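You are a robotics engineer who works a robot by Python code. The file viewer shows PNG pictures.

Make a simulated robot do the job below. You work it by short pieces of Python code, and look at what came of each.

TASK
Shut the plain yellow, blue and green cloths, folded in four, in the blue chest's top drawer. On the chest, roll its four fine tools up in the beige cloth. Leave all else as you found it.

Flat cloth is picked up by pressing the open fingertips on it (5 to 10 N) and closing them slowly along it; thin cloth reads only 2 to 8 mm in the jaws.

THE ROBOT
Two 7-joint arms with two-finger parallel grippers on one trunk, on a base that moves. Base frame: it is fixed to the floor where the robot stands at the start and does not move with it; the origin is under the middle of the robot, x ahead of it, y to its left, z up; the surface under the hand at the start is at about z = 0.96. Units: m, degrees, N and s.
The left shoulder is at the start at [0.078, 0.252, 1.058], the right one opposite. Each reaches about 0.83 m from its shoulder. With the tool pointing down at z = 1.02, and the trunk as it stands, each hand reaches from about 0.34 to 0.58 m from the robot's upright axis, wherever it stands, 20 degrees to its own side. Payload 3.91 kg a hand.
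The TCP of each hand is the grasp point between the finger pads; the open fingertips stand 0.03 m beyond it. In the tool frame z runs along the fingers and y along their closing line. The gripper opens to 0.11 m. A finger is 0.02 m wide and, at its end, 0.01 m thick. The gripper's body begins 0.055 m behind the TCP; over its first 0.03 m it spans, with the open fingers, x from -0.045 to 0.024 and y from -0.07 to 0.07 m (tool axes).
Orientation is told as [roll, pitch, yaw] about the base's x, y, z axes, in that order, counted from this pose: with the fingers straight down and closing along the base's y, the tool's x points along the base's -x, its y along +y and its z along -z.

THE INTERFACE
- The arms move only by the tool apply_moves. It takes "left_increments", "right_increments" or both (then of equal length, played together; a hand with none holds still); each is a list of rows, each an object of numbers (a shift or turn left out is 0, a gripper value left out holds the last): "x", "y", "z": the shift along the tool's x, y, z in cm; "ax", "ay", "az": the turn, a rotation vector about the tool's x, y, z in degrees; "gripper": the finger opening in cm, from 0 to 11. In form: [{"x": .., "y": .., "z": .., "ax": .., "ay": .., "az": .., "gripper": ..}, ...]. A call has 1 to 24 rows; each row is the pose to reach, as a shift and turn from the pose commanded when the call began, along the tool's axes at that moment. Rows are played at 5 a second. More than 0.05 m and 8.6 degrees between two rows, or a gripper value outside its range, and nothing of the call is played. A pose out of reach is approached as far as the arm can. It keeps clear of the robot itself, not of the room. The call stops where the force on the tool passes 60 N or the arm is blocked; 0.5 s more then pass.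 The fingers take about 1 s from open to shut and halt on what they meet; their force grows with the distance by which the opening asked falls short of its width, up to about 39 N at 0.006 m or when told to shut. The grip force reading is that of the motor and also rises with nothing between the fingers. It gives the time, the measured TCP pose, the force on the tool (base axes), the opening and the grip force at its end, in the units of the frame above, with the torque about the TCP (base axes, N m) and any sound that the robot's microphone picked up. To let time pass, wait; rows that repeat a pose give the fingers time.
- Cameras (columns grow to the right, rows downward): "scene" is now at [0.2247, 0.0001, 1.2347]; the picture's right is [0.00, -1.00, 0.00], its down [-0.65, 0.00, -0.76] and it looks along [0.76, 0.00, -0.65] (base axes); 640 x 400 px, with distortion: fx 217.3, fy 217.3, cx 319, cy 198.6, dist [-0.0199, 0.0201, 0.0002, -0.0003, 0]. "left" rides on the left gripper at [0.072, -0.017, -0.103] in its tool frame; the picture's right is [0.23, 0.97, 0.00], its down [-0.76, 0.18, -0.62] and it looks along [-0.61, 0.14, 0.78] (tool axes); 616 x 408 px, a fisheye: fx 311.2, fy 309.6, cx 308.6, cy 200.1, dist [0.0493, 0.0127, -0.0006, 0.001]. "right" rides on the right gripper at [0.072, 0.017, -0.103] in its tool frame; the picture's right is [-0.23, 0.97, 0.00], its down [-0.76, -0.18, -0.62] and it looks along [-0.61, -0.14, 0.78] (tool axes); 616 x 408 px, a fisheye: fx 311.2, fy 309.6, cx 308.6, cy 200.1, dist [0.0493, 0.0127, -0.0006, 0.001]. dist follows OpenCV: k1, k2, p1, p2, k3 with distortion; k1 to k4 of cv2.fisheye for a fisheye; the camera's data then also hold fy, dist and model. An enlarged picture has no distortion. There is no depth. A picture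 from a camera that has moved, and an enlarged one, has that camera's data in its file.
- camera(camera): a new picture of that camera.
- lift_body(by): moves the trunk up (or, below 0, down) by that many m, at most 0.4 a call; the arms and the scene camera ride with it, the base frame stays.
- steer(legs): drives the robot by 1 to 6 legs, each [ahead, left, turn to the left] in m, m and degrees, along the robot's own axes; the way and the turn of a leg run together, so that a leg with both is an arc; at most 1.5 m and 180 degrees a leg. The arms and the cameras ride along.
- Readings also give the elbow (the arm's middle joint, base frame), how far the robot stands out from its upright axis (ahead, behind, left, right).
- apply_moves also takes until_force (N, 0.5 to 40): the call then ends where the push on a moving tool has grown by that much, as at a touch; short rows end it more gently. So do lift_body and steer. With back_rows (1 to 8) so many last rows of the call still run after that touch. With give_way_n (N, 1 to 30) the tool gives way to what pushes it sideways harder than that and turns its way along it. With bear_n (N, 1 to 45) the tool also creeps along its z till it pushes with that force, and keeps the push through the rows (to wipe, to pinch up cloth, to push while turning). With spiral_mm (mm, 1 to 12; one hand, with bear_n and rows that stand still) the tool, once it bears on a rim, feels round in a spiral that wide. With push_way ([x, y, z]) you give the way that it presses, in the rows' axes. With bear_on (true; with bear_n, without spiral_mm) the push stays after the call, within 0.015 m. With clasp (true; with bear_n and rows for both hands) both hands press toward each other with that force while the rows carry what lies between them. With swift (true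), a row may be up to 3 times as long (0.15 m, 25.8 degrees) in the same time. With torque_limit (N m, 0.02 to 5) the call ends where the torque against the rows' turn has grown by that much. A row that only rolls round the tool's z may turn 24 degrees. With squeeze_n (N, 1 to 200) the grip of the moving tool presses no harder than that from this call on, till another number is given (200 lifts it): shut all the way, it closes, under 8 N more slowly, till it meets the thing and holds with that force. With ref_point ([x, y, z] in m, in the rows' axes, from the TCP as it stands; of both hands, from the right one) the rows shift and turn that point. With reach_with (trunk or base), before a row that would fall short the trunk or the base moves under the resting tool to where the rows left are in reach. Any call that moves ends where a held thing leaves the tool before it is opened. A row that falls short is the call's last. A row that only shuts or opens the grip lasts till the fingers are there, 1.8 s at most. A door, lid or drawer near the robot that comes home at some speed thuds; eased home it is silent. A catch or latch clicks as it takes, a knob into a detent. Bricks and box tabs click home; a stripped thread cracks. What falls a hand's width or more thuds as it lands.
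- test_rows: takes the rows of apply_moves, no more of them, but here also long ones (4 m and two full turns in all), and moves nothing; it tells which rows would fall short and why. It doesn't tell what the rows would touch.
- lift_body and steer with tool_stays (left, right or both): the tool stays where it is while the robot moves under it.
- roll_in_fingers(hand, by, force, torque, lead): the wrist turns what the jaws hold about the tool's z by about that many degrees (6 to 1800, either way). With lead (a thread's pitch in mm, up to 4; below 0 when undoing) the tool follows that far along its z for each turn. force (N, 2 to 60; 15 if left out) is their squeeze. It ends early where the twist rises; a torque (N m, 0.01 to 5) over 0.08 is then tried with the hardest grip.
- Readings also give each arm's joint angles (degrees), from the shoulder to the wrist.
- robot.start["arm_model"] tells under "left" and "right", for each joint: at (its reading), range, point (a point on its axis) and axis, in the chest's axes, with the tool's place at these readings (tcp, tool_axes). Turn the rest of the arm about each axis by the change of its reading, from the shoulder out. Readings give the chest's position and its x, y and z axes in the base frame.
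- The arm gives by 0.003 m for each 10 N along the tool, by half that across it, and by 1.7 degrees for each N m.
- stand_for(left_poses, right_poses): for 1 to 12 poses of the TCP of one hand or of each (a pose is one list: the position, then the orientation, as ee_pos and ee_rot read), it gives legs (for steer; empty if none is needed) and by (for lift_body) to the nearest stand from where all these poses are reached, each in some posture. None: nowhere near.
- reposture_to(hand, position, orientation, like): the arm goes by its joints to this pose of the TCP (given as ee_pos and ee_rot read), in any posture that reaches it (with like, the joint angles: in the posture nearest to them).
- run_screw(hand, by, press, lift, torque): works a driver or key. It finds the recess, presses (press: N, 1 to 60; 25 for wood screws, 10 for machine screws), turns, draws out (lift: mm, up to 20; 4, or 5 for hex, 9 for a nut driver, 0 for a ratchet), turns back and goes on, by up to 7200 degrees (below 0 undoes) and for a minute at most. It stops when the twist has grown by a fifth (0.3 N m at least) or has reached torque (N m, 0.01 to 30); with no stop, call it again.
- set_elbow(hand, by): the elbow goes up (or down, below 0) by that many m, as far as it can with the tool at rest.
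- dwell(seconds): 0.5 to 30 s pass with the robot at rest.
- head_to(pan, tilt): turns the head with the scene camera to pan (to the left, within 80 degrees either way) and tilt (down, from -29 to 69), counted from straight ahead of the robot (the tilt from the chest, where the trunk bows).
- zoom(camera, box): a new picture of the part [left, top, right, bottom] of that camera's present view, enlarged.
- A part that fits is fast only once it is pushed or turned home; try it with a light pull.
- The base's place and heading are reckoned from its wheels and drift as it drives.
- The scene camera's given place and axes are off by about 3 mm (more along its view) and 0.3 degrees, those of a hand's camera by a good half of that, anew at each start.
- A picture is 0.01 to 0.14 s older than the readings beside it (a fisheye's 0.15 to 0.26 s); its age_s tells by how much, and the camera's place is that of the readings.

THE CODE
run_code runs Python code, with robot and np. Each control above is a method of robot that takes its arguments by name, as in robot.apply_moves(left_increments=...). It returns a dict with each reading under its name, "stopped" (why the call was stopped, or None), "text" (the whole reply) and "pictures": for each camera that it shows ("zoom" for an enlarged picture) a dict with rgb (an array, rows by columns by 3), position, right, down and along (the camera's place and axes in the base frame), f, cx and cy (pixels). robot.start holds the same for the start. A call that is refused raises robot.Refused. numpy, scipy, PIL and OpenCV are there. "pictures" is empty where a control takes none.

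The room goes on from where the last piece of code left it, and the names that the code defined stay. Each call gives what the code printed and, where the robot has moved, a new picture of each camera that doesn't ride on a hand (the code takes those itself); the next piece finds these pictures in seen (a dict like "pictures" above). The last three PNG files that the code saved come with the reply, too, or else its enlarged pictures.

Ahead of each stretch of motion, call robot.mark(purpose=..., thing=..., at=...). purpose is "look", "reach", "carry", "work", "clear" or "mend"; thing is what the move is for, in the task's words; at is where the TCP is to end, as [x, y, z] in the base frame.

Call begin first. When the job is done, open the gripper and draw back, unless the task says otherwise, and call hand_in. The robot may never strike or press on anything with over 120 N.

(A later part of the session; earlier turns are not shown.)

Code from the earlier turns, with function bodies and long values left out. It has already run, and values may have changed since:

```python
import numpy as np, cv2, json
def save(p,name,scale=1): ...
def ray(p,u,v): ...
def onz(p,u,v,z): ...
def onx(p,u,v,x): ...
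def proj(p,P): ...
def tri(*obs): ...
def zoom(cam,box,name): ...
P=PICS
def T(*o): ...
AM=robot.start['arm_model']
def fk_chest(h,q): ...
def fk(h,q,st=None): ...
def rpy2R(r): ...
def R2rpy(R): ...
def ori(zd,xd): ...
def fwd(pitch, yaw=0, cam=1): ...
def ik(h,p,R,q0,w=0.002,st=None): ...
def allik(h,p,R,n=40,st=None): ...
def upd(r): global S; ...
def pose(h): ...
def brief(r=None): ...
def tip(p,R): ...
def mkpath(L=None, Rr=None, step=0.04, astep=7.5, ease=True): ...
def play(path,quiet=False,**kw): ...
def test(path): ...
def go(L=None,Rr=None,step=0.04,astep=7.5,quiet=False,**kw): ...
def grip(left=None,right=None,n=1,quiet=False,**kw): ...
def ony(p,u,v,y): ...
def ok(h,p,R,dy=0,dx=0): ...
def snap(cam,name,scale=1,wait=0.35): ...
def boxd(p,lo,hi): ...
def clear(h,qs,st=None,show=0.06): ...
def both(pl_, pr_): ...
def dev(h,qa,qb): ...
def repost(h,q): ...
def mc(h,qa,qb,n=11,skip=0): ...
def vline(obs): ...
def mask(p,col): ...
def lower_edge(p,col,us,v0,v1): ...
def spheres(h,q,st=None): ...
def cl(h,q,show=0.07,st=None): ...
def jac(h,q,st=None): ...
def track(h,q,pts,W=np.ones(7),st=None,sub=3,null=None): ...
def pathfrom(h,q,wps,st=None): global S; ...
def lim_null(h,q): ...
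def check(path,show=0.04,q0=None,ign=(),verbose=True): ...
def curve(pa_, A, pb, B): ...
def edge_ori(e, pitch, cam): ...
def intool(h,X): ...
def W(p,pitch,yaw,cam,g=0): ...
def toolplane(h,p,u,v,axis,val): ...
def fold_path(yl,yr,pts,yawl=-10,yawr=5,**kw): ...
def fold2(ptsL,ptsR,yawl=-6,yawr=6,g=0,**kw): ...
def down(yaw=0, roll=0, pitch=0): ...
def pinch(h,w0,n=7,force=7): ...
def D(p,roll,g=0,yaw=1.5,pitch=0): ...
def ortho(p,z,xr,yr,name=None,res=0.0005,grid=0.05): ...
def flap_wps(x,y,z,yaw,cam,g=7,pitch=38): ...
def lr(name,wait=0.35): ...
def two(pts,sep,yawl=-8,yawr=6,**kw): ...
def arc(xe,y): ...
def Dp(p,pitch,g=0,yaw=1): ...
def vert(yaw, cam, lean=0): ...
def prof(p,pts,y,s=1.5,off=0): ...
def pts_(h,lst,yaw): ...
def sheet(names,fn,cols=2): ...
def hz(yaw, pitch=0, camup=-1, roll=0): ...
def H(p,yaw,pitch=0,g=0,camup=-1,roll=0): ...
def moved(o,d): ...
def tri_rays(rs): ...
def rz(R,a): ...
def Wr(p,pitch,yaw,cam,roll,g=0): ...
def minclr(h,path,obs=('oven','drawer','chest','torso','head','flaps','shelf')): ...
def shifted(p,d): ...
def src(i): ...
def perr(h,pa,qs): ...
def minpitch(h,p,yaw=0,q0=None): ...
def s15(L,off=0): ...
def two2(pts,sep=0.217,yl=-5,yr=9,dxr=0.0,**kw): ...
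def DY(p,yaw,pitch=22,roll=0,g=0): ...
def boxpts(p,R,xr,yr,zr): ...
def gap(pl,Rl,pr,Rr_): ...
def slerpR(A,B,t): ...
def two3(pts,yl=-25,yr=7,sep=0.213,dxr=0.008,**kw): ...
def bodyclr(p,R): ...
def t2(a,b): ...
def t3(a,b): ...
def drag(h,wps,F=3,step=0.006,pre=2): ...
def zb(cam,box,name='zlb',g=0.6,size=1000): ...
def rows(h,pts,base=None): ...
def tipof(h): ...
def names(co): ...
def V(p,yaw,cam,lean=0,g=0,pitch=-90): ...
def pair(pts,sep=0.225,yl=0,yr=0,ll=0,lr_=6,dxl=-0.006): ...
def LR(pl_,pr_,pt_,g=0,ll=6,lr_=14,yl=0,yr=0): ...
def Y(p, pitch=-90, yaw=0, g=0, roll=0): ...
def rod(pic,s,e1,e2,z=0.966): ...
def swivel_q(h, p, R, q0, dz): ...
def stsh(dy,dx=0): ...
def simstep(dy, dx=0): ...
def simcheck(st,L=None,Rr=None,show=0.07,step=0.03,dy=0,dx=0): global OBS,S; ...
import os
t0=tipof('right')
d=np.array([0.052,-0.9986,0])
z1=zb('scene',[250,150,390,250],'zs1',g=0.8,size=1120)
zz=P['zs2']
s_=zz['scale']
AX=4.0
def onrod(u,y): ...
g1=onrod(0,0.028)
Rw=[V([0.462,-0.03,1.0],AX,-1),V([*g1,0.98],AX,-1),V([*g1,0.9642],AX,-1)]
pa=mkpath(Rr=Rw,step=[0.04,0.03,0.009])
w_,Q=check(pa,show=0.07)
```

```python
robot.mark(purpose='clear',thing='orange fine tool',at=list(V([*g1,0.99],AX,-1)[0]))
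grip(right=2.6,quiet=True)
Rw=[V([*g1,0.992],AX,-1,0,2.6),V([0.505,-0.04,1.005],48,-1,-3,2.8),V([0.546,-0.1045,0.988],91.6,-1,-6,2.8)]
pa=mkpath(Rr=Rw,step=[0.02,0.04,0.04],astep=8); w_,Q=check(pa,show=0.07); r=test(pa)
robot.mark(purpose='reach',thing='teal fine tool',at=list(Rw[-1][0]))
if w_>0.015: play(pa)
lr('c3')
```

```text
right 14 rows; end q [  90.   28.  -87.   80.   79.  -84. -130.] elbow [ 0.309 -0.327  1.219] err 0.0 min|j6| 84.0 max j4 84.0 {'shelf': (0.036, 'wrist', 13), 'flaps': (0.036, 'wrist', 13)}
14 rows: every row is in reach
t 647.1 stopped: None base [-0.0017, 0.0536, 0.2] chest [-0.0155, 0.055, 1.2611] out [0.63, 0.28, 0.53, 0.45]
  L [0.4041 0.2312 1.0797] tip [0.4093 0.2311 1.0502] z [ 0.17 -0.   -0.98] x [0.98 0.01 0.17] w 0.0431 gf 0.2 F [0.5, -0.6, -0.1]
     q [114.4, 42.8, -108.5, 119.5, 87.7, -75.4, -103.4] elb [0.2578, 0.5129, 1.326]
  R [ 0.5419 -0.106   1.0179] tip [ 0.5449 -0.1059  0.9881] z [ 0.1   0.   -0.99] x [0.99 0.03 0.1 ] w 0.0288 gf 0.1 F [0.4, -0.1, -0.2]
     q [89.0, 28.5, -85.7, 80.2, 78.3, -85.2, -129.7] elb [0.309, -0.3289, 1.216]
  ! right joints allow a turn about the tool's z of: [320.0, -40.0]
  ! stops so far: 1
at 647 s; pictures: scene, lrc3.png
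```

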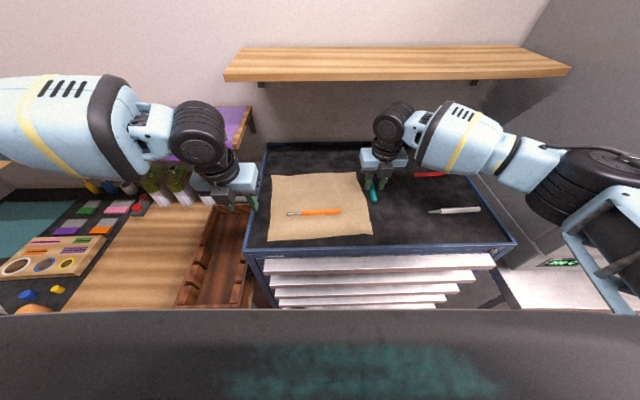

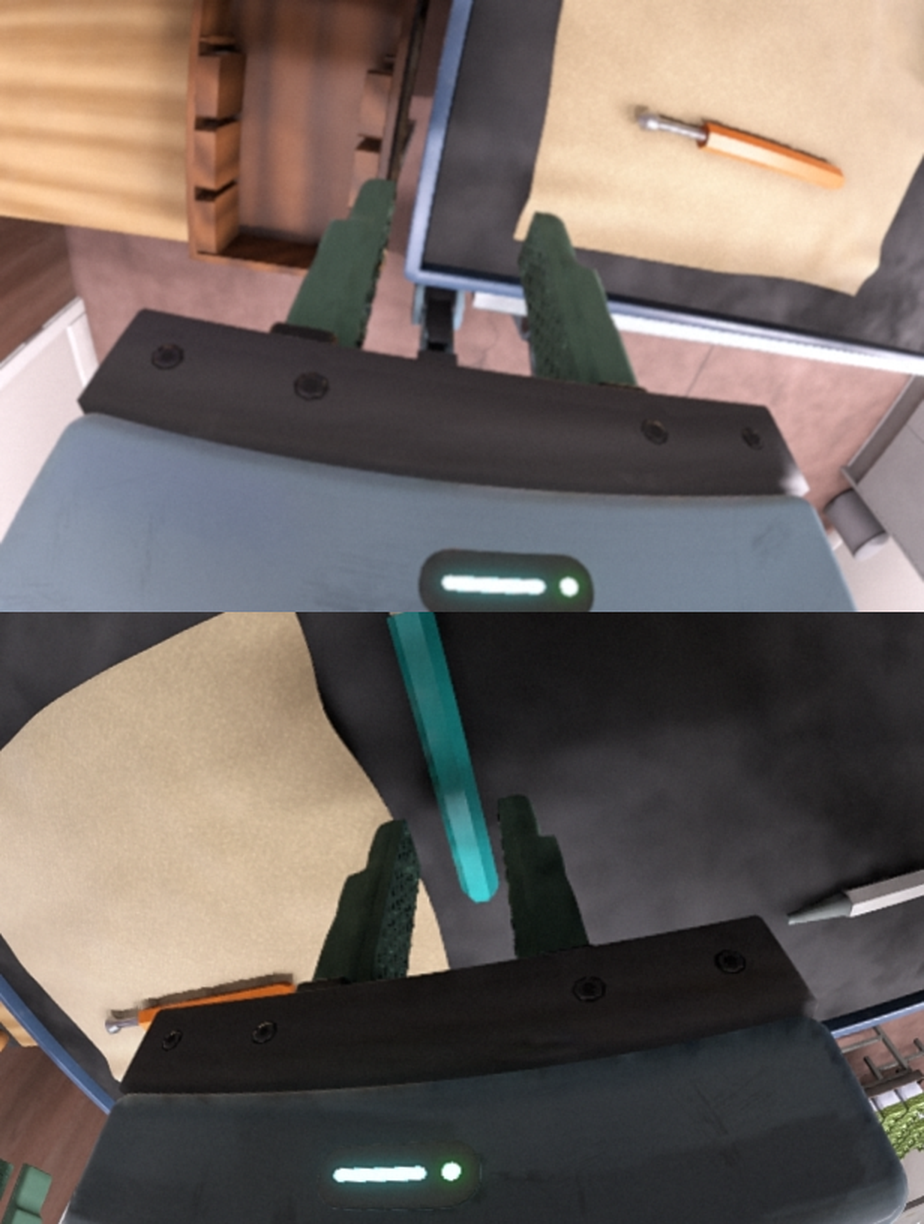

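```python
t_=rod(P['rc3'],1.5,[(466,890-612),(389,620-612)],[(497,882-612),(436,614-612)],z=0.965)
print(onz(P['rc3'],483/1.5,(901-612)/1.5,0.965))
z1=zb('scene',[260,185,380,245],'zs1',g=0.8,size=1120)
ortho(z1,0.966,(0.38,0.54),(-0.10,0.22),'oa',0.0003,0.02); os.remove('zs1.png')
```

```text
from [ 0.5119 -0.1062] to [ 0.6155 -0.1033] heading 1.6 width 0.0141
[ 0.5048 -0.1055  0.965 ]
at 647 s; pictures: oa.png
```

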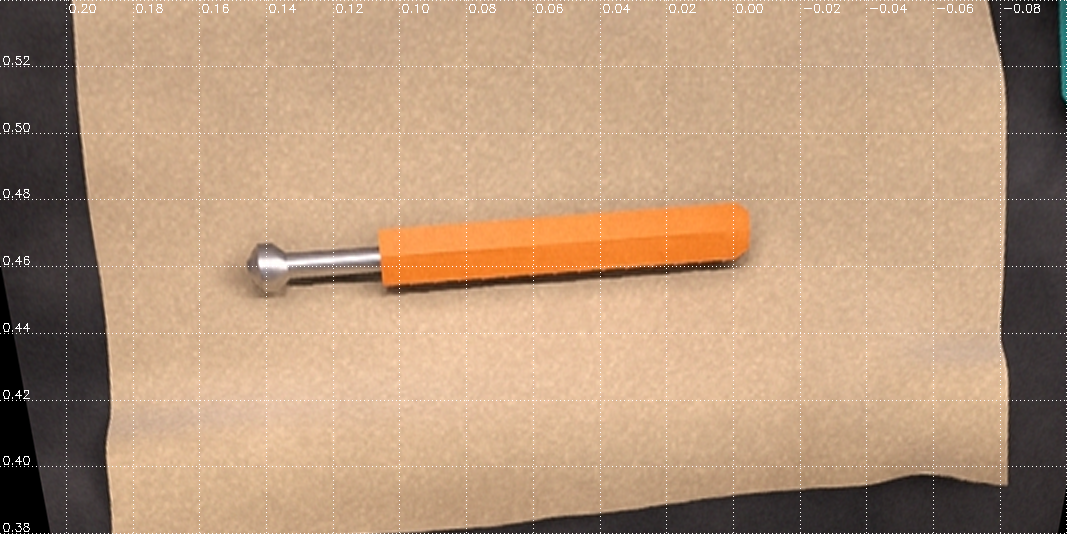

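```python
wp=V([0.5455,-0.1052,0.9628],91.6,-1,-6,2.4)
robot.mark(purpose='reach',thing='teal fine tool',at=list(wp[0]))
go(Rr=[wp],step=0.011)
grip(right=0,n=1,squeeze_n=20)
lr('c4')
```

```text
t 648.5 stopped: None base [-0.0018, 0.0536, 0.2] chest [-0.0158, 0.055, 1.2613] out [0.63, 0.28, 0.53, 0.45]
  L [0.4041 0.2312 1.0797] tip [0.4093 0.2311 1.0502] z [ 0.17 -0.   -0.98] x [0.98 0.01 0.17] w 0.0431 gf 0.0 F [0.5, -0.7, -0.1]
     q [114.3, 42.8, -108.5, 119.4, 87.7, -75.4, -103.5] elb [0.2578, 0.5129, 1.326]
  R [ 0.5424 -0.1048  0.9919] tip [ 0.5457 -0.1047  0.9621] z [ 0.11  0.   -0.99] x [0.99 0.02 0.11] w 0.0229 gf 0.1 F [0.6, -0.1, -0.1]
     q [87.4, 28.0, -87.8, 79.3, 77.0, -81.9, -129.4] elb [0.308, -0.326, 1.2071]
  ! right joints allow a turn about the tool's z of: [330.0, -40.0]
  ! stops so far: 1
t 649.5 stopped: None base [-0.0018, 0.0536, 0.2] chest [-0.0158, 0.055, 1.2613] out [0.63, 0.28, 0.53, 0.45]
  L [0.4041 0.2312 1.0796] tip [0.4093 0.2311 1.0501] z [ 0.17 -0.   -0.98] x [0.98 0.01 0.17] w 0.0431 gf 0.1 F [0.4, -0.7, -0.2]
     q [114.3, 42.8, -108.5, 119.4, 87.7, -75.4, -103.5] elb [0.2578, 0.5129, 1.326]
  R [ 0.5424 -0.1048  0.992 ] tip [ 0.5456 -0.1047  0.9622] z [ 0.11  0.   -0.99] x [0.99 0.02 0.11] w 0.0139 gf 18.9 F [0.5, 0.0, 0.0]
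     q [87.4, 28.0, -87.8, 79.3, 77.0, -82.0, -129.4] elb [0.308, -0.326, 1.2071]
  ! right joints allow a turn about the tool's z of: [330.0, -40.0]
  ! stops so far: 1
at 650 s; pictures: scene, lrc4.png
```

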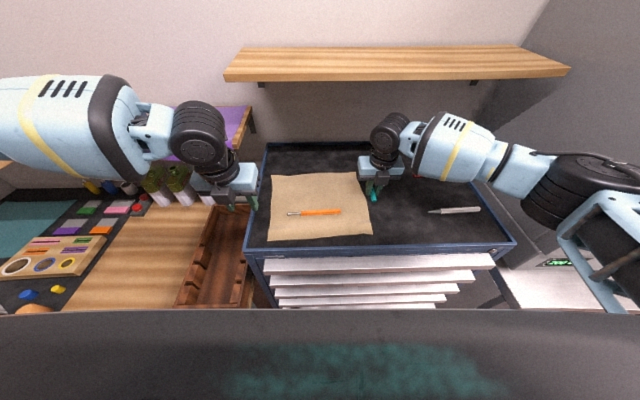

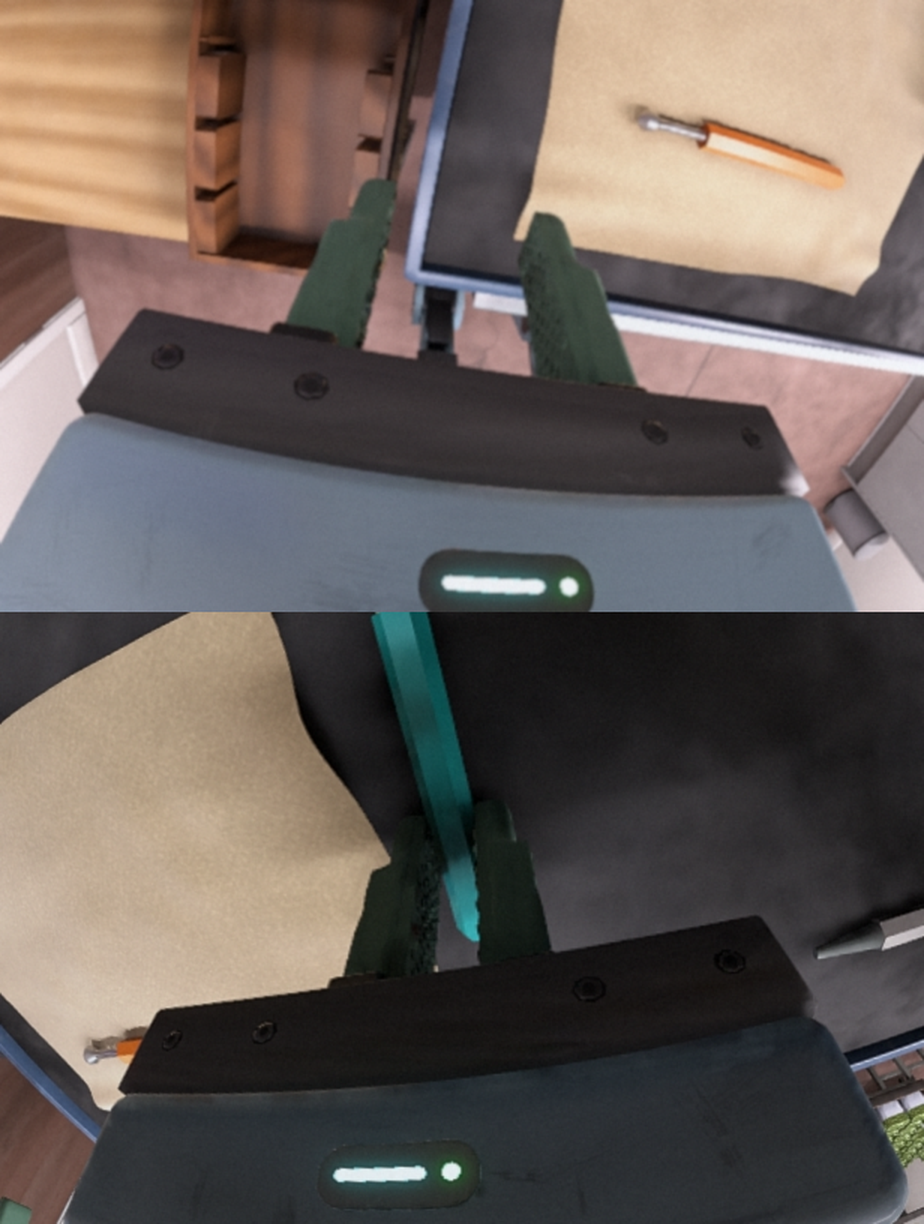

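```python
g3=onrod(0.0302,0.076)
Rw=[V([0.543,-0.104,0.988],91.6,-1,-6),V([0.515,-0.02,1.003],50,-1,-6),V([g3[0]+0.002,g3[1]-0.004,0.99],AX+2,-1,-6),V([*g3,0.978],AX,-1,-6),V([*g3,0.9645],AX,-1,-6)]
pa=mkpath(Rr=Rw,step=[0.02,0.04,0.04,0.015,0.008],astep=8); w_,Q=check(pa,show=0.07); r=test(pa)
robot.mark(purpose='carry',thing='teal fine tool',at=list(Rw[-1][0]))
if w_>0.015: play(pa)
lr('c5')
```

```text
right 16 rows; end q [ 86.  -1. -86.  63.  75. -94. -30.] elbow [ 0.331 -0.163  1.195] err 0.0 min|j6| 83.0 max j4 82.0 {'shelf': (0.038, 'wrist', 1), 'flaps': (0.038, 'wrist', 1), 'chest': (0.067, 'body', 15)}
  hands (0.061, 'body', 'wrist', 15)
16 rows: every row is in reach
t 653.0 stopped: None base [-0.0018, 0.0536, 0.2] chest [-0.0157, 0.055, 1.2613] out [0.55, 0.28, 0.53, 0.31]
  L [0.4041 0.2312 1.0797] tip [0.4093 0.2311 1.0502] z [ 0.17 -0.   -0.98] x [0.98 0.01 0.17] w 0.0431 gf 0.1 F [0.4, -0.6, -0.1]
     q [114.3, 42.8, -108.5, 119.5, 87.7, -75.4, -103.4] elb [0.2578, 0.5129, 1.326]
  R [0.495  0.0796 0.9944] tip [0.4952 0.0765 0.9646] z [ 0.01 -0.1  -0.99] x [ 0.07 -0.99  0.1 ] w 0.0139 gf 18.7 F [0.5, 0.8, -0.1]
     q [86.0, -0.7, -85.4, 63.1, 74.8, -94.2, -30.6] elb [0.3308, -0.1631, 1.195]
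  ! right joints allow a turn about the tool's z of: [220.0, -140.0]
  ! stops so far: 1
at 653 s; pictures: scene, lrc5.png
```

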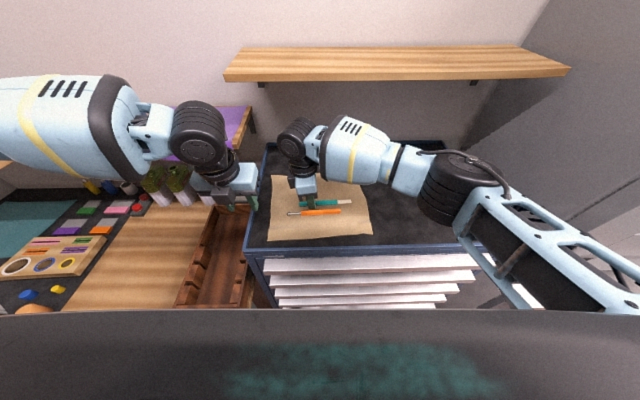

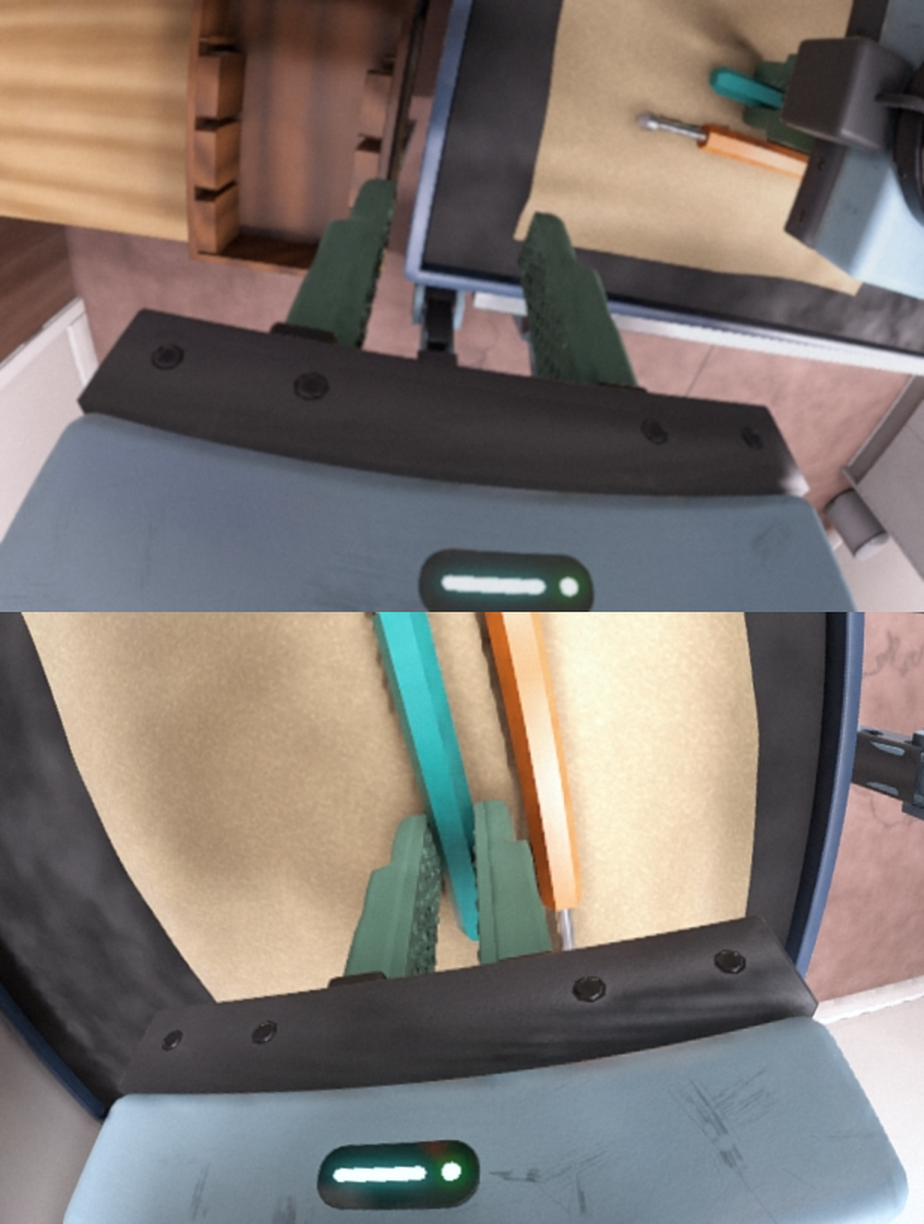

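```python
robot.mark(purpose='clear',thing='teal fine tool',at=list(V([*g3,0.99],AX,-1,-6)[0]))
grip(right=2.05,quiet=True)
Rw=[V([g3[0],g3[1]+0.002,0.992],AX,-1,-6,2.05),V([0.487,-0.10,1.02],AX,-1,-2,2.8),V([0.477,-0.30,1.005],4.8,-1,0,2.8),V([0.4754,-0.335,0.988],4.8,-1,0,2.8)]
pa=mkpath(Rr=Rw,step=[0.015,0.045,0.045,0.03],astep=8); w_,Q=check(pa,show=0.07); r=test(pa)
robot.mark(purpose='reach',thing='white fine tool',at=list(Rw[-1][0]))
if w_>0.015: play(pa)
lr('c6')
z1=zb('scene',[260,185,380,245],'zs1',g=0.8,size=1120)
ortho(z1,0.966,(0.38,0.54),(-0.10,0.22),'oa',0.0003,0.02); os.remove('zs1.png')
```

```text
right 16 rows; end q [ 82.  59. -77.  91.  82. -90. -64.] elbow [ 0.196 -0.467  1.214] err 0.0 min|j6| 90.0 max j4 95.0 {'oven': (0.032, 'fore', 15), 'shelf': (0.058, 'wrist', 4), 'flaps': (0.058, 'wrist', 4)}
  hands (0.054, 'body', 'body', 2)
16 rows: every row is in reach
t 657.2 stopped: None base [-0.0018, 0.0536, 0.2] chest [-0.0154, 0.055, 1.261] out [0.53, 0.28, 0.53, 0.59]
  L [0.4041 0.2313 1.0796] tip [0.4093 0.2312 1.0501] z [ 0.17 -0.   -0.98] x [0.98 0.01 0.17] w 0.0431 gf 0.1 F [0.2, -0.6, -0.2]
     q [114.4, 42.8, -108.5, 119.5, 87.7, -75.4, -103.4] elb [0.2578, 0.5129, 1.326]
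  R [ 0.4746 -0.3355  1.019 ] tip [ 0.4747 -0.3355  0.989 ] z [ 0. -0. -1.] x [ 0.08 -1.    0.  ] w 0.0279 gf 0.0 F [0.1, 0.6, -0.3]
     q [83.0, 59.3, -78.1, 90.9, 82.5, -89.5, -63.9] elb [0.196, -0.4679, 1.2161]
  ! right joints allow a turn about the tool's z of: [230.0, -100.0]
  ! stops so far: 1
at 657 s; pictures: scene, lrc6.png, oa.png
```

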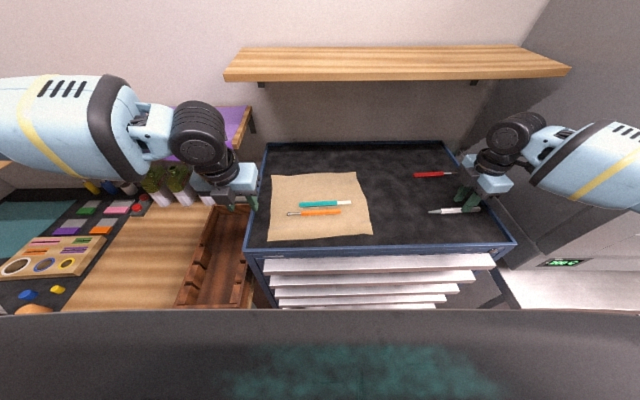

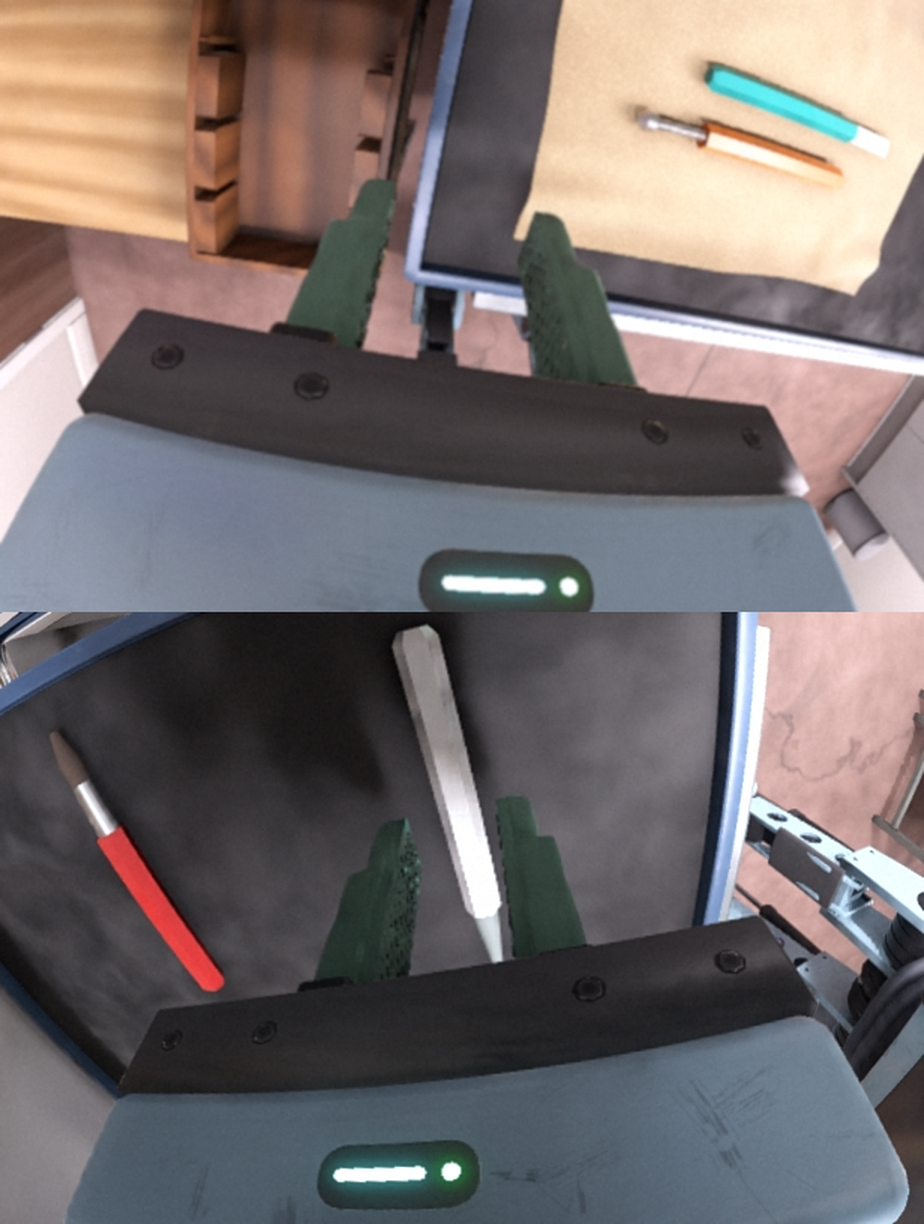

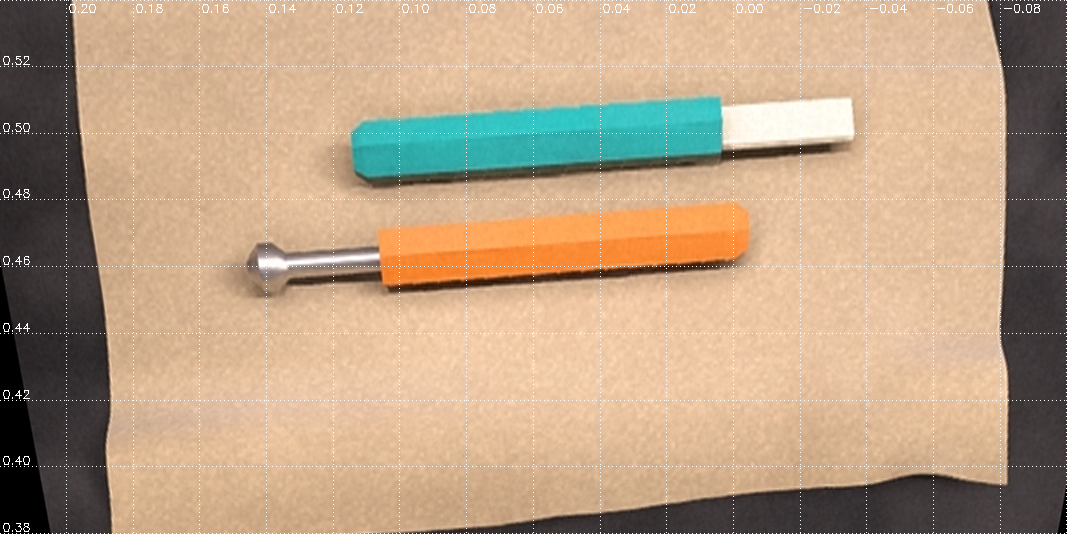

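```python
w2_=rod(P['rc6'],1.5,[(392,646-612),(467,912-612)],[(438,636-612),(501,904-612)],z=0.965)
print('end',onz(P['rc6'],413/1.5,(628-612)/1.5,0.965))
r_=rod(P['rc6'],1.5,[(200,987-612),(97,841-612)],[(224,979-612),(122,827-612)],z=0.965)
print('red end',onz(P['rc6'],214/1.5,(990-612)/1.5,0.965),'tip',onz(P['rc6'],54/1.5,(733-612)/1.5,0.965))
c0,c1,d,wd=w2_
gx=c0[0]+(-0.335-c0[1])*d[0]/d[1]; hd=np.degrees(np.arctan2(d[1],d[0]))-90; print(gx,hd)
if abs(gx-0.4754)<0.004 and abs(hd-4.8)<2.5:
    wp=V([gx,-0.335,0.9636],hd,-1,0,2.4)
    robot.mark(purpose='reach',thing='white fine tool',at=list(wp[0]))
    go(Rr=[wp],step=0.011,quiet=True)
    grip(right=0,n=1,squeeze_n=20)
    lr('c7')
```

```text
from [ 0.4806 -0.3963] to [ 0.4723 -0.2864] heading 94.3 width 0.015
end [ 0.4804 -0.4005  0.965 ]
from [ 0.6243 -0.2561] to [ 0.6316 -0.3526] heading -85.7 width 0.0195
red end [ 0.6259 -0.2506  0.965 ] tip [ 0.6341 -0.4033  0.965 ]
0.47596534812623725 4.284535287642157
t 659.2 stopped: None base [-0.0018, 0.0536, 0.2] chest [-0.0154, 0.055, 1.261] out [0.53, 0.28, 0.53, 0.59]
  L [0.4041 0.2312 1.0797] tip [0.4093 0.2311 1.0502] z [ 0.17 -0.   -0.98] x [0.98 0.01 0.17] w 0.0431 gf 0.1 F [0.1, -0.5, -0.1]
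     q [114.4, 42.8, -108.5, 119.5, 87.7, -75.4, -103.4] elb [0.2578, 0.5129, 1.326]
  R [ 0.4764 -0.3344  0.9936] tip [ 0.4764 -0.3345  0.9636] z [ 0. -0. -1.] x [ 0.07 -1.    0.  ] w 0.0139 gf 12.3 F [-0.1, 0.4, -0.2]
     q [80.5, 58.4, -78.7, 89.5, 81.1, -86.7, -63.7] elb [0.1979, -0.4649, 1.2061]
  ! right joints allow a turn about the tool's z of: [230.0, -100.0]
  ! stops so far: 1
at 659 s; pictures: scene, lrc7.png
```

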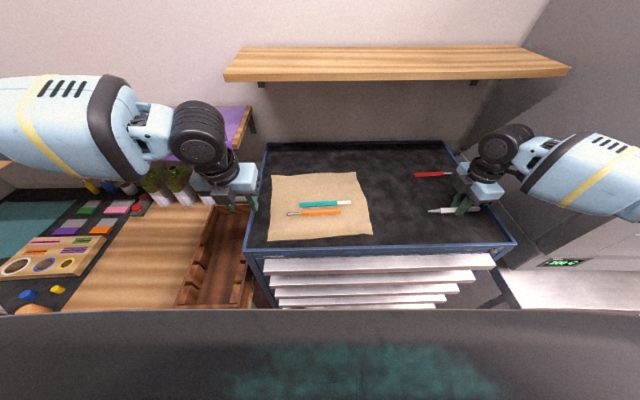

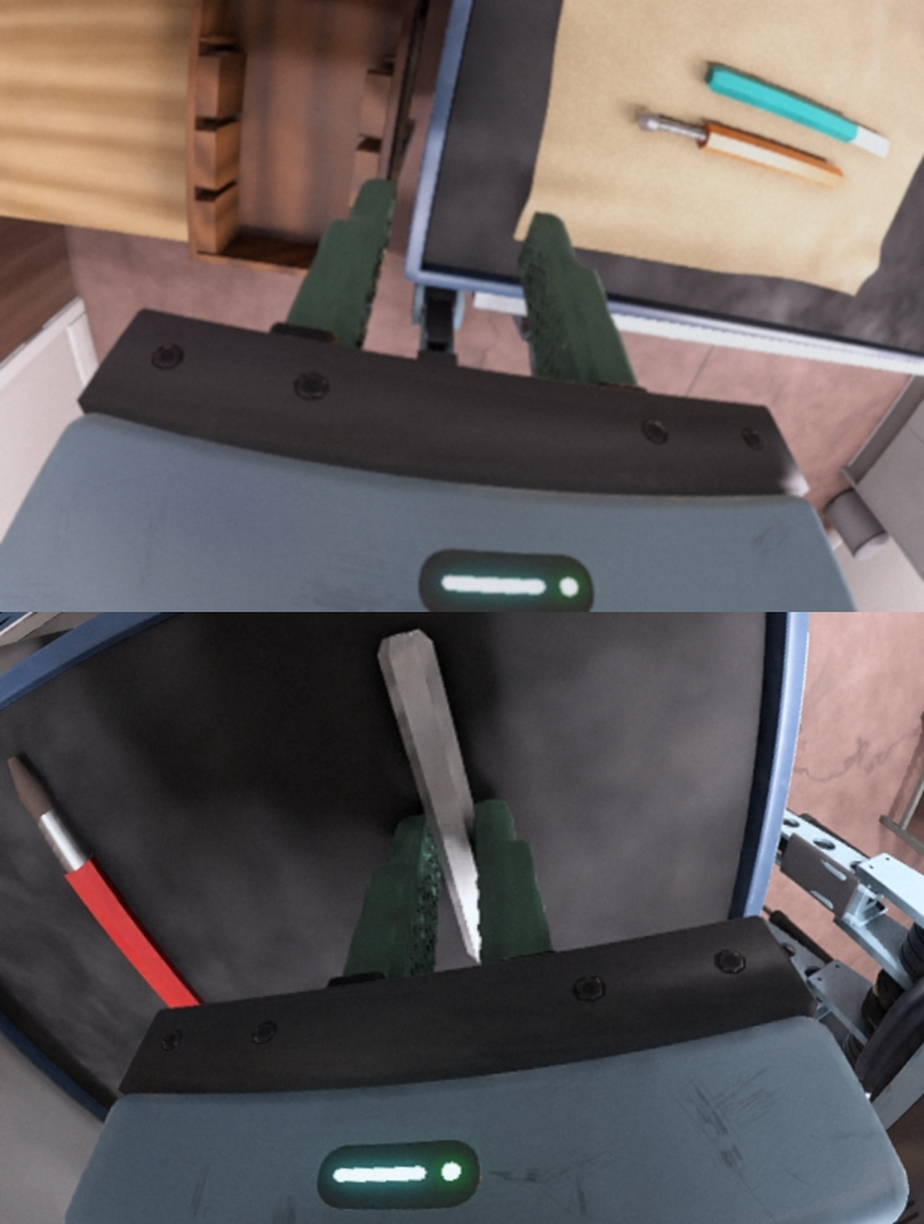

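```python
g2=onrod(0.0157,0.062); print(g2)
Rw=[V([0.4764,-0.33,0.99],4.3,-1),V([0.478,-0.22,1.015],4.2,-1),V([g2[0]+0.001,0.03,1.008],AX,-1),V([*g2,0.992],AX,-1),V([*g2,0.978],AX,-1)]
pa=mkpath(Rr=Rw,step=[0.02,0.045,0.045,0.025,0.008],astep=8); w_,Q=check(pa,show=0.07); r=test(pa)
robot.mark(purpose='carry',thing='white fine tool',at=list(Rw[-1][0]))
if w_>0.015: play(pa)
lr('c8')
zb('scene',[275,185,365,235],'zs1',g=0.8,size=1000)
```

```text
[0.4811 0.062 ]
right 16 rows; end q [ 85.   7. -83.  75.  77. -92. -27.] elbow [ 0.332 -0.208  1.193] err 0.0 min|j6| 88.0 max j4 96.0 {'oven': (0.034, 'fore', 0), 'shelf': (0.067, 'wrist', 10), 'flaps': (0.067, 'wrist', 10)}
  hands (0.069, 'body', 'body', 12)
16 rows: every row is in reach
t 662.8 stopped: None base [-0.0018, 0.0536, 0.2] chest [-0.016, 0.055, 1.2615] out [0.54, 0.28, 0.53, 0.33]
  L [0.4041 0.2312 1.0797] tip [0.4093 0.2311 1.0502] z [ 0.17 -0.   -0.98] x [0.98 0.01 0.17] w 0.0431 gf 0.0 F [0.4, -0.8, -0.1]
     q [114.2, 42.8, -108.6, 119.4, 87.7, -75.3, -103.5] elb [0.2581, 0.513, 1.327]
  R [0.4812 0.0614 1.0081] tip [0.4811 0.0615 0.9781] z [-0.  0. -1.] x [ 0.07 -1.   -0.  ] w 0.0139 gf 18.7 F [0.2, 0.5, -0.8]
     q [84.8, 7.2, -82.1, 74.5, 76.5, -92.5, -28.0] elb [0.3311, -0.209, 1.1909]
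  ! right joints allow a turn about the tool's z of: [210.0, -140.0]
  ! stops so far: 1
at 663 s; pictures: scene, lrc8.png, zs1.png
```

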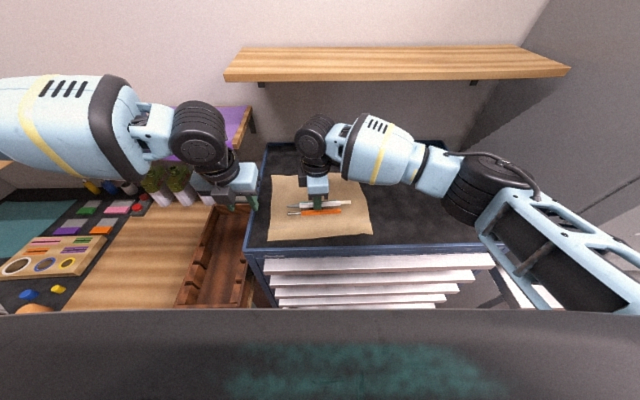

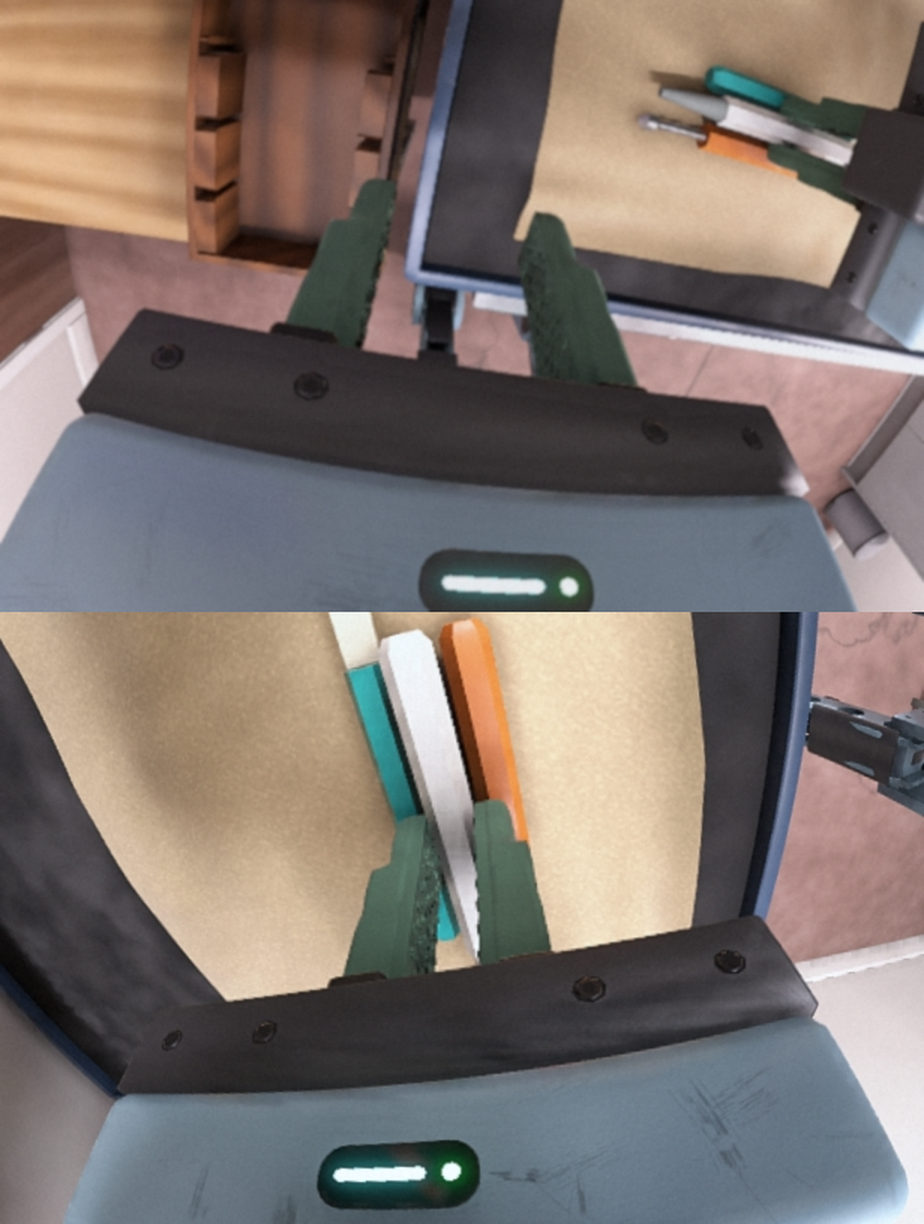

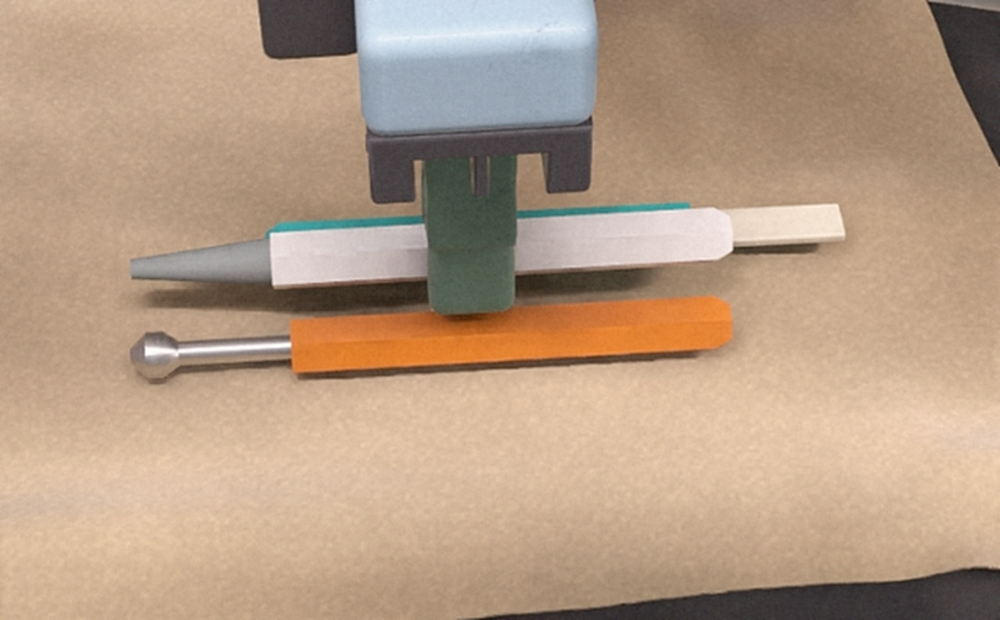

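```python
for pt_,ln in [(-78,18),(-78,25),(-75,15),(-75,22),(-80,28),(-78,-20),(-90,30),(-90,-30)]:
    print('--',pt_,ln)
    Rw=[V([*g2,1.0],AX,-1),V([0.54,-0.15,1.0],4.3,-1,ln*0.6,pitch=(pt_-90)/2),V([0.60,-0.27,0.985],4.3,-1,ln,pitch=pt_),V([0.6272,-0.28,0.975],4.3,-1,ln,pitch=pt_),V([0.6272,-0.28,0.9655],4.3,-1,ln,pitch=pt_)]
    pa=mkpath(Rr=Rw,step=0.03); check(pa,show=0.06)
print(np.array(AM['right']['range']))
```

```text
-- -78 18
right 16 rows; end q [ 80.  36. -68.  47.  90. -76. -90.] elbow [ 0.281 -0.369  1.185] err 0.0 min|j6| 76.0 max j4 86.0 {'oven': (0.05, 'fore', 12), 'shelf': (0.021, 'wrist', 13), 'flaps': (0.021, 'wrist', 13), 'chest': (0.055, 'body', 15)}
-- -78 25
right 16 rows; end q [ 79.  34. -65.  39.  95. -78. -98.] elbow [ 0.285 -0.36   1.182] err 0.0 min|j6| 78.0 max j4 86.0 {'oven': (0.048, 'fore', 12), 'shelf': (0.026, 'wrist', 12), 'flaps': (0.026, 'wrist', 12), 'chest': (0.052, 'body', 15)}
-- -75 15
right 16 rows; end q [ 79.  39. -69.  54.  87. -72. -85.] elbow [ 0.271 -0.383  1.184] err 0.0 min|j6| 72.0 max j4 87.0 {'oven': (0.047, 'fore', 13), 'shelf': (0.023, 'wrist', 14), 'flaps': (0.023, 'wrist', 14), 'chest': (0.053, 'body', 15)}
-- -75 22
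right 16 rows; end q [ 78.  38. -66.  48.  93. -74. -93.] elbow [ 0.273 -0.379  1.178] err 0.0 min|j6| 74.0 max j4 87.0 {'oven': (0.045, 'fore', 13), 'shelf': (0.03, 'wrist', 14), 'flaps': (0.03, 'wrist', 14), 'chest': (0.05, 'body', 15)}
-- -80 28
right 16 rows; end q [  81.   30.  -64.   29.   97.  -82. -103.] elbow [ 0.298 -0.34   1.188] err 0.0001 min|j6| 80.0 max j4 86.0 {'oven': (0.049, 'fore', 12), 'shelf': (0.024, 'wrist', 11), 'flaps': (0.024, 'wrist', 11), 'chest': (0.052, 'body', 15)}
-- -78 -20
right 15 rows; end q [ 88.  30. -90.  61.  62. -82. -58.] elbow [ 0.303 -0.339  1.211] err 0.0 min|j6| 82.0 max j4 83.0 {'shelf': (0.025, 'wrist', 13), 'flaps': (0.025, 'wrist', 13), 'chest': (0.048, 'body', 14)}
-- -90 30
right 16 rows; end q [  87.   18.  -64.    4.   94.  -93. -111.] elbow [ 0.327 -0.274  1.216] err 0.0422 min|j6| 86.0 max j4 83.0 {'shelf': (0.01, 'wrist', 10), 'flaps': (0.01, 'wrist', 10)}
-- -90 -30
right 15 rows; end q [ 90.  16. -96.  39.  63. -90. -69.] elbow [ 0.329 -0.26   1.212] err 0.0 min|j6| 90.0 max j4 77.0 {'shelf': (0.017, 'wrist', 10), 'flaps': (0.017, 'wrist', 10), 'chest': (0.05, 'body', 14)}
[[ -66.  170.]
 [ -23.  147.]
 [-147.  147.]
 [   2.  144.]
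 [-164.  164.]
 [-115.  115.]
 [-172.  172.]]
at 663 s; pictures: none, as the robot has not moved
```

```python
print('bracket',T(('s_b2',946,171,2),('s_now',868,171,2)),T(('s_b2',941,171,2),('s_now',861,171,2)))
print('shelf front bottom right',T(('s_b2',1132,151,2),('s_now',1012,154,2)))
wp=V([*g2,0.9762],AX,-1,0,0)
robot.mark(purpose='carry',thing='white fine tool',at=list(wp[0]))
play({'right':[wp,(wp[0],wp[1],1.9),(wp[0],wp[1],1.9)]})
zb('scene',[275,185,365,235],'zs1',g=0.8,size=1000)
```

```text
bracket (array([ 0.835 , -0.4423,  1.1651]), [0.0, 0.0]) (array([ 0.8158, -0.4217,  1.1723]), [0.0, 0.0])
shelf front bottom right (array([ 0.6177, -0.4859,  1.2617]), [0.0002, 0.0002])
t 663.7 stopped: None base [-0.0018, 0.0536, 0.2] chest [-0.0161, 0.0549, 1.2615] out [0.54, 0.28, 0.53, 0.33]
  L [0.4041 0.2312 1.0797] tip [0.4093 0.2311 1.0502] z [ 0.17 -0.   -0.98] x [0.98 0.01 0.17] w 0.0431 gf 0.0 F [0.4, -0.7, -0.2]
     q [114.2, 42.8, -108.6, 119.4, 87.7, -75.3, -103.5] elb [0.2581, 0.513, 1.327]
  R [0.4811 0.0621 1.0072] tip [0.4811 0.0619 0.9772] z [-0.   -0.01 -1.  ] x [ 0.07 -1.    0.01] w 0.0189 gf 0.1 F [0.7, 0.3, -0.2]
     q [84.8, 6.9, -82.3, 74.2, 76.3, -92.8, -27.6] elb [0.3309, -0.207, 1.191]
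  ! right joints allow a turn about the tool's z of: [210.0, -140.0]
  ! stops so far: 1
at 664 s; pictures: scene, zs1.png
```

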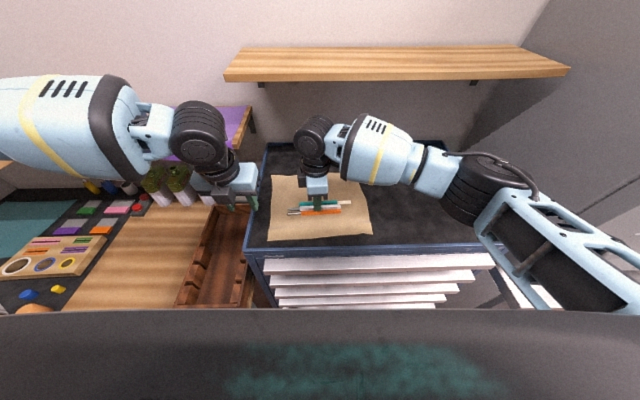

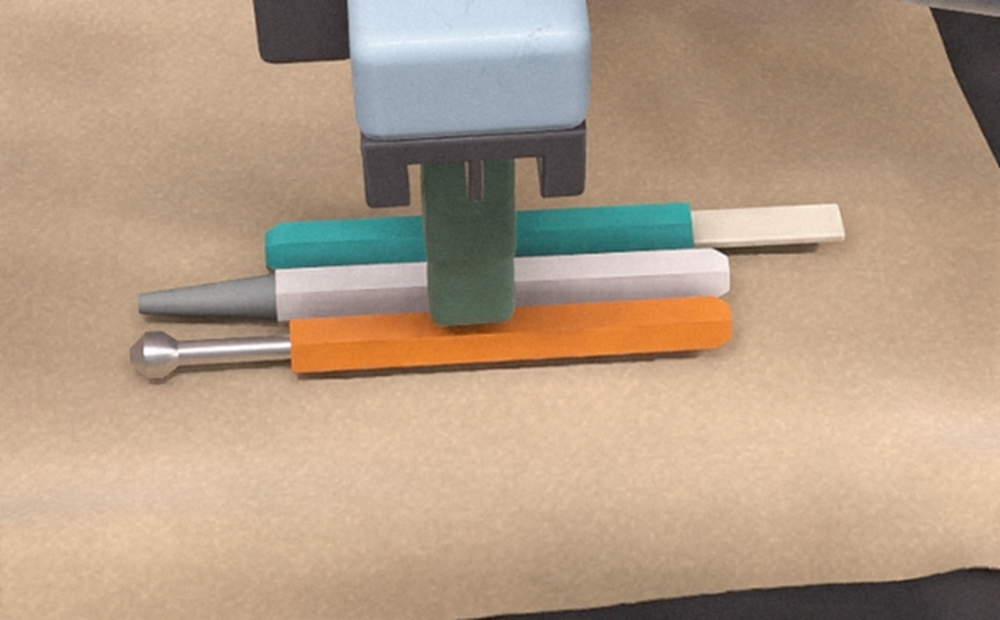

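```python
pt_,ln=-77,18
Rw=[V([g2[0],0.058,0.995],AX,-1,0,1.9),V([0.53,-0.13,1.005],4.3,-1,ln*0.6,2.3,pitch=-83),V([0.595,-0.262,0.99],4.3,-1,ln,2.3,pitch=pt_),V([0.622,-0.283,0.982],4.3,-1,ln,2.3,pitch=pt_)]
pa=mkpath(Rr=Rw,step=[0.015,0.045,0.04,0.02],astep=7); w_,Q=check(pa,show=0.07); r=test(pa)
robot.mark(purpose='reach',thing='red fine tool',at=list(Rw[-1][0]))
if w_>0.015: play(pa)
lr('c9')
zb('scene',[380,60,560,200],'zs1',g=0.8,size=1000)
```

```text
right 15 rows; end q [ 81.  39. -68.  52.  90. -77. -88.] elbow [ 0.273 -0.383  1.19 ] err 0.0 min|j6| 76.0 max j4 88.0 {'oven': (0.049, 'fore', 11), 'shelf': (0.018, 'wrist', 14), 'flaps': (0.018, 'wrist', 14)}
15 rows: every row is in reach
t 667.1 stopped: None base [-0.0018, 0.0536, 0.2] chest [-0.0156, 0.0551, 1.2612] out [0.66, 0.28, 0.53, 0.51]
  L [0.4041 0.2312 1.0797] tip [0.4093 0.2311 1.0502] z [ 0.17 -0.   -0.98] x [0.98 0.01 0.17] w 0.0431 gf 0.1 F [0.4, -0.8, -0.2]
     q [114.3, 42.8, -108.5, 119.5, 87.7, -75.4, -103.4] elb [0.2578, 0.5129, 1.3262]
  R [ 0.6151 -0.2928  1.0082] tip [ 0.6209 -0.283   0.9804] z [ 0.19  0.33 -0.93] x [ 0.14 -0.94 -0.3 ] w 0.022 gf 0.0 F [-0.1, 0.0, -0.8]
     q [80.0, 39.1, -66.8, 52.7, 89.1, -76.6, -87.2] elb [0.2712, -0.3849, 1.1869]
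  ! right joints allow a turn about the tool's z of: [260.0, -80.0]
  ! stops so far: 1
at 667 s; pictures: scene, lrc9.png, zs1.png
```

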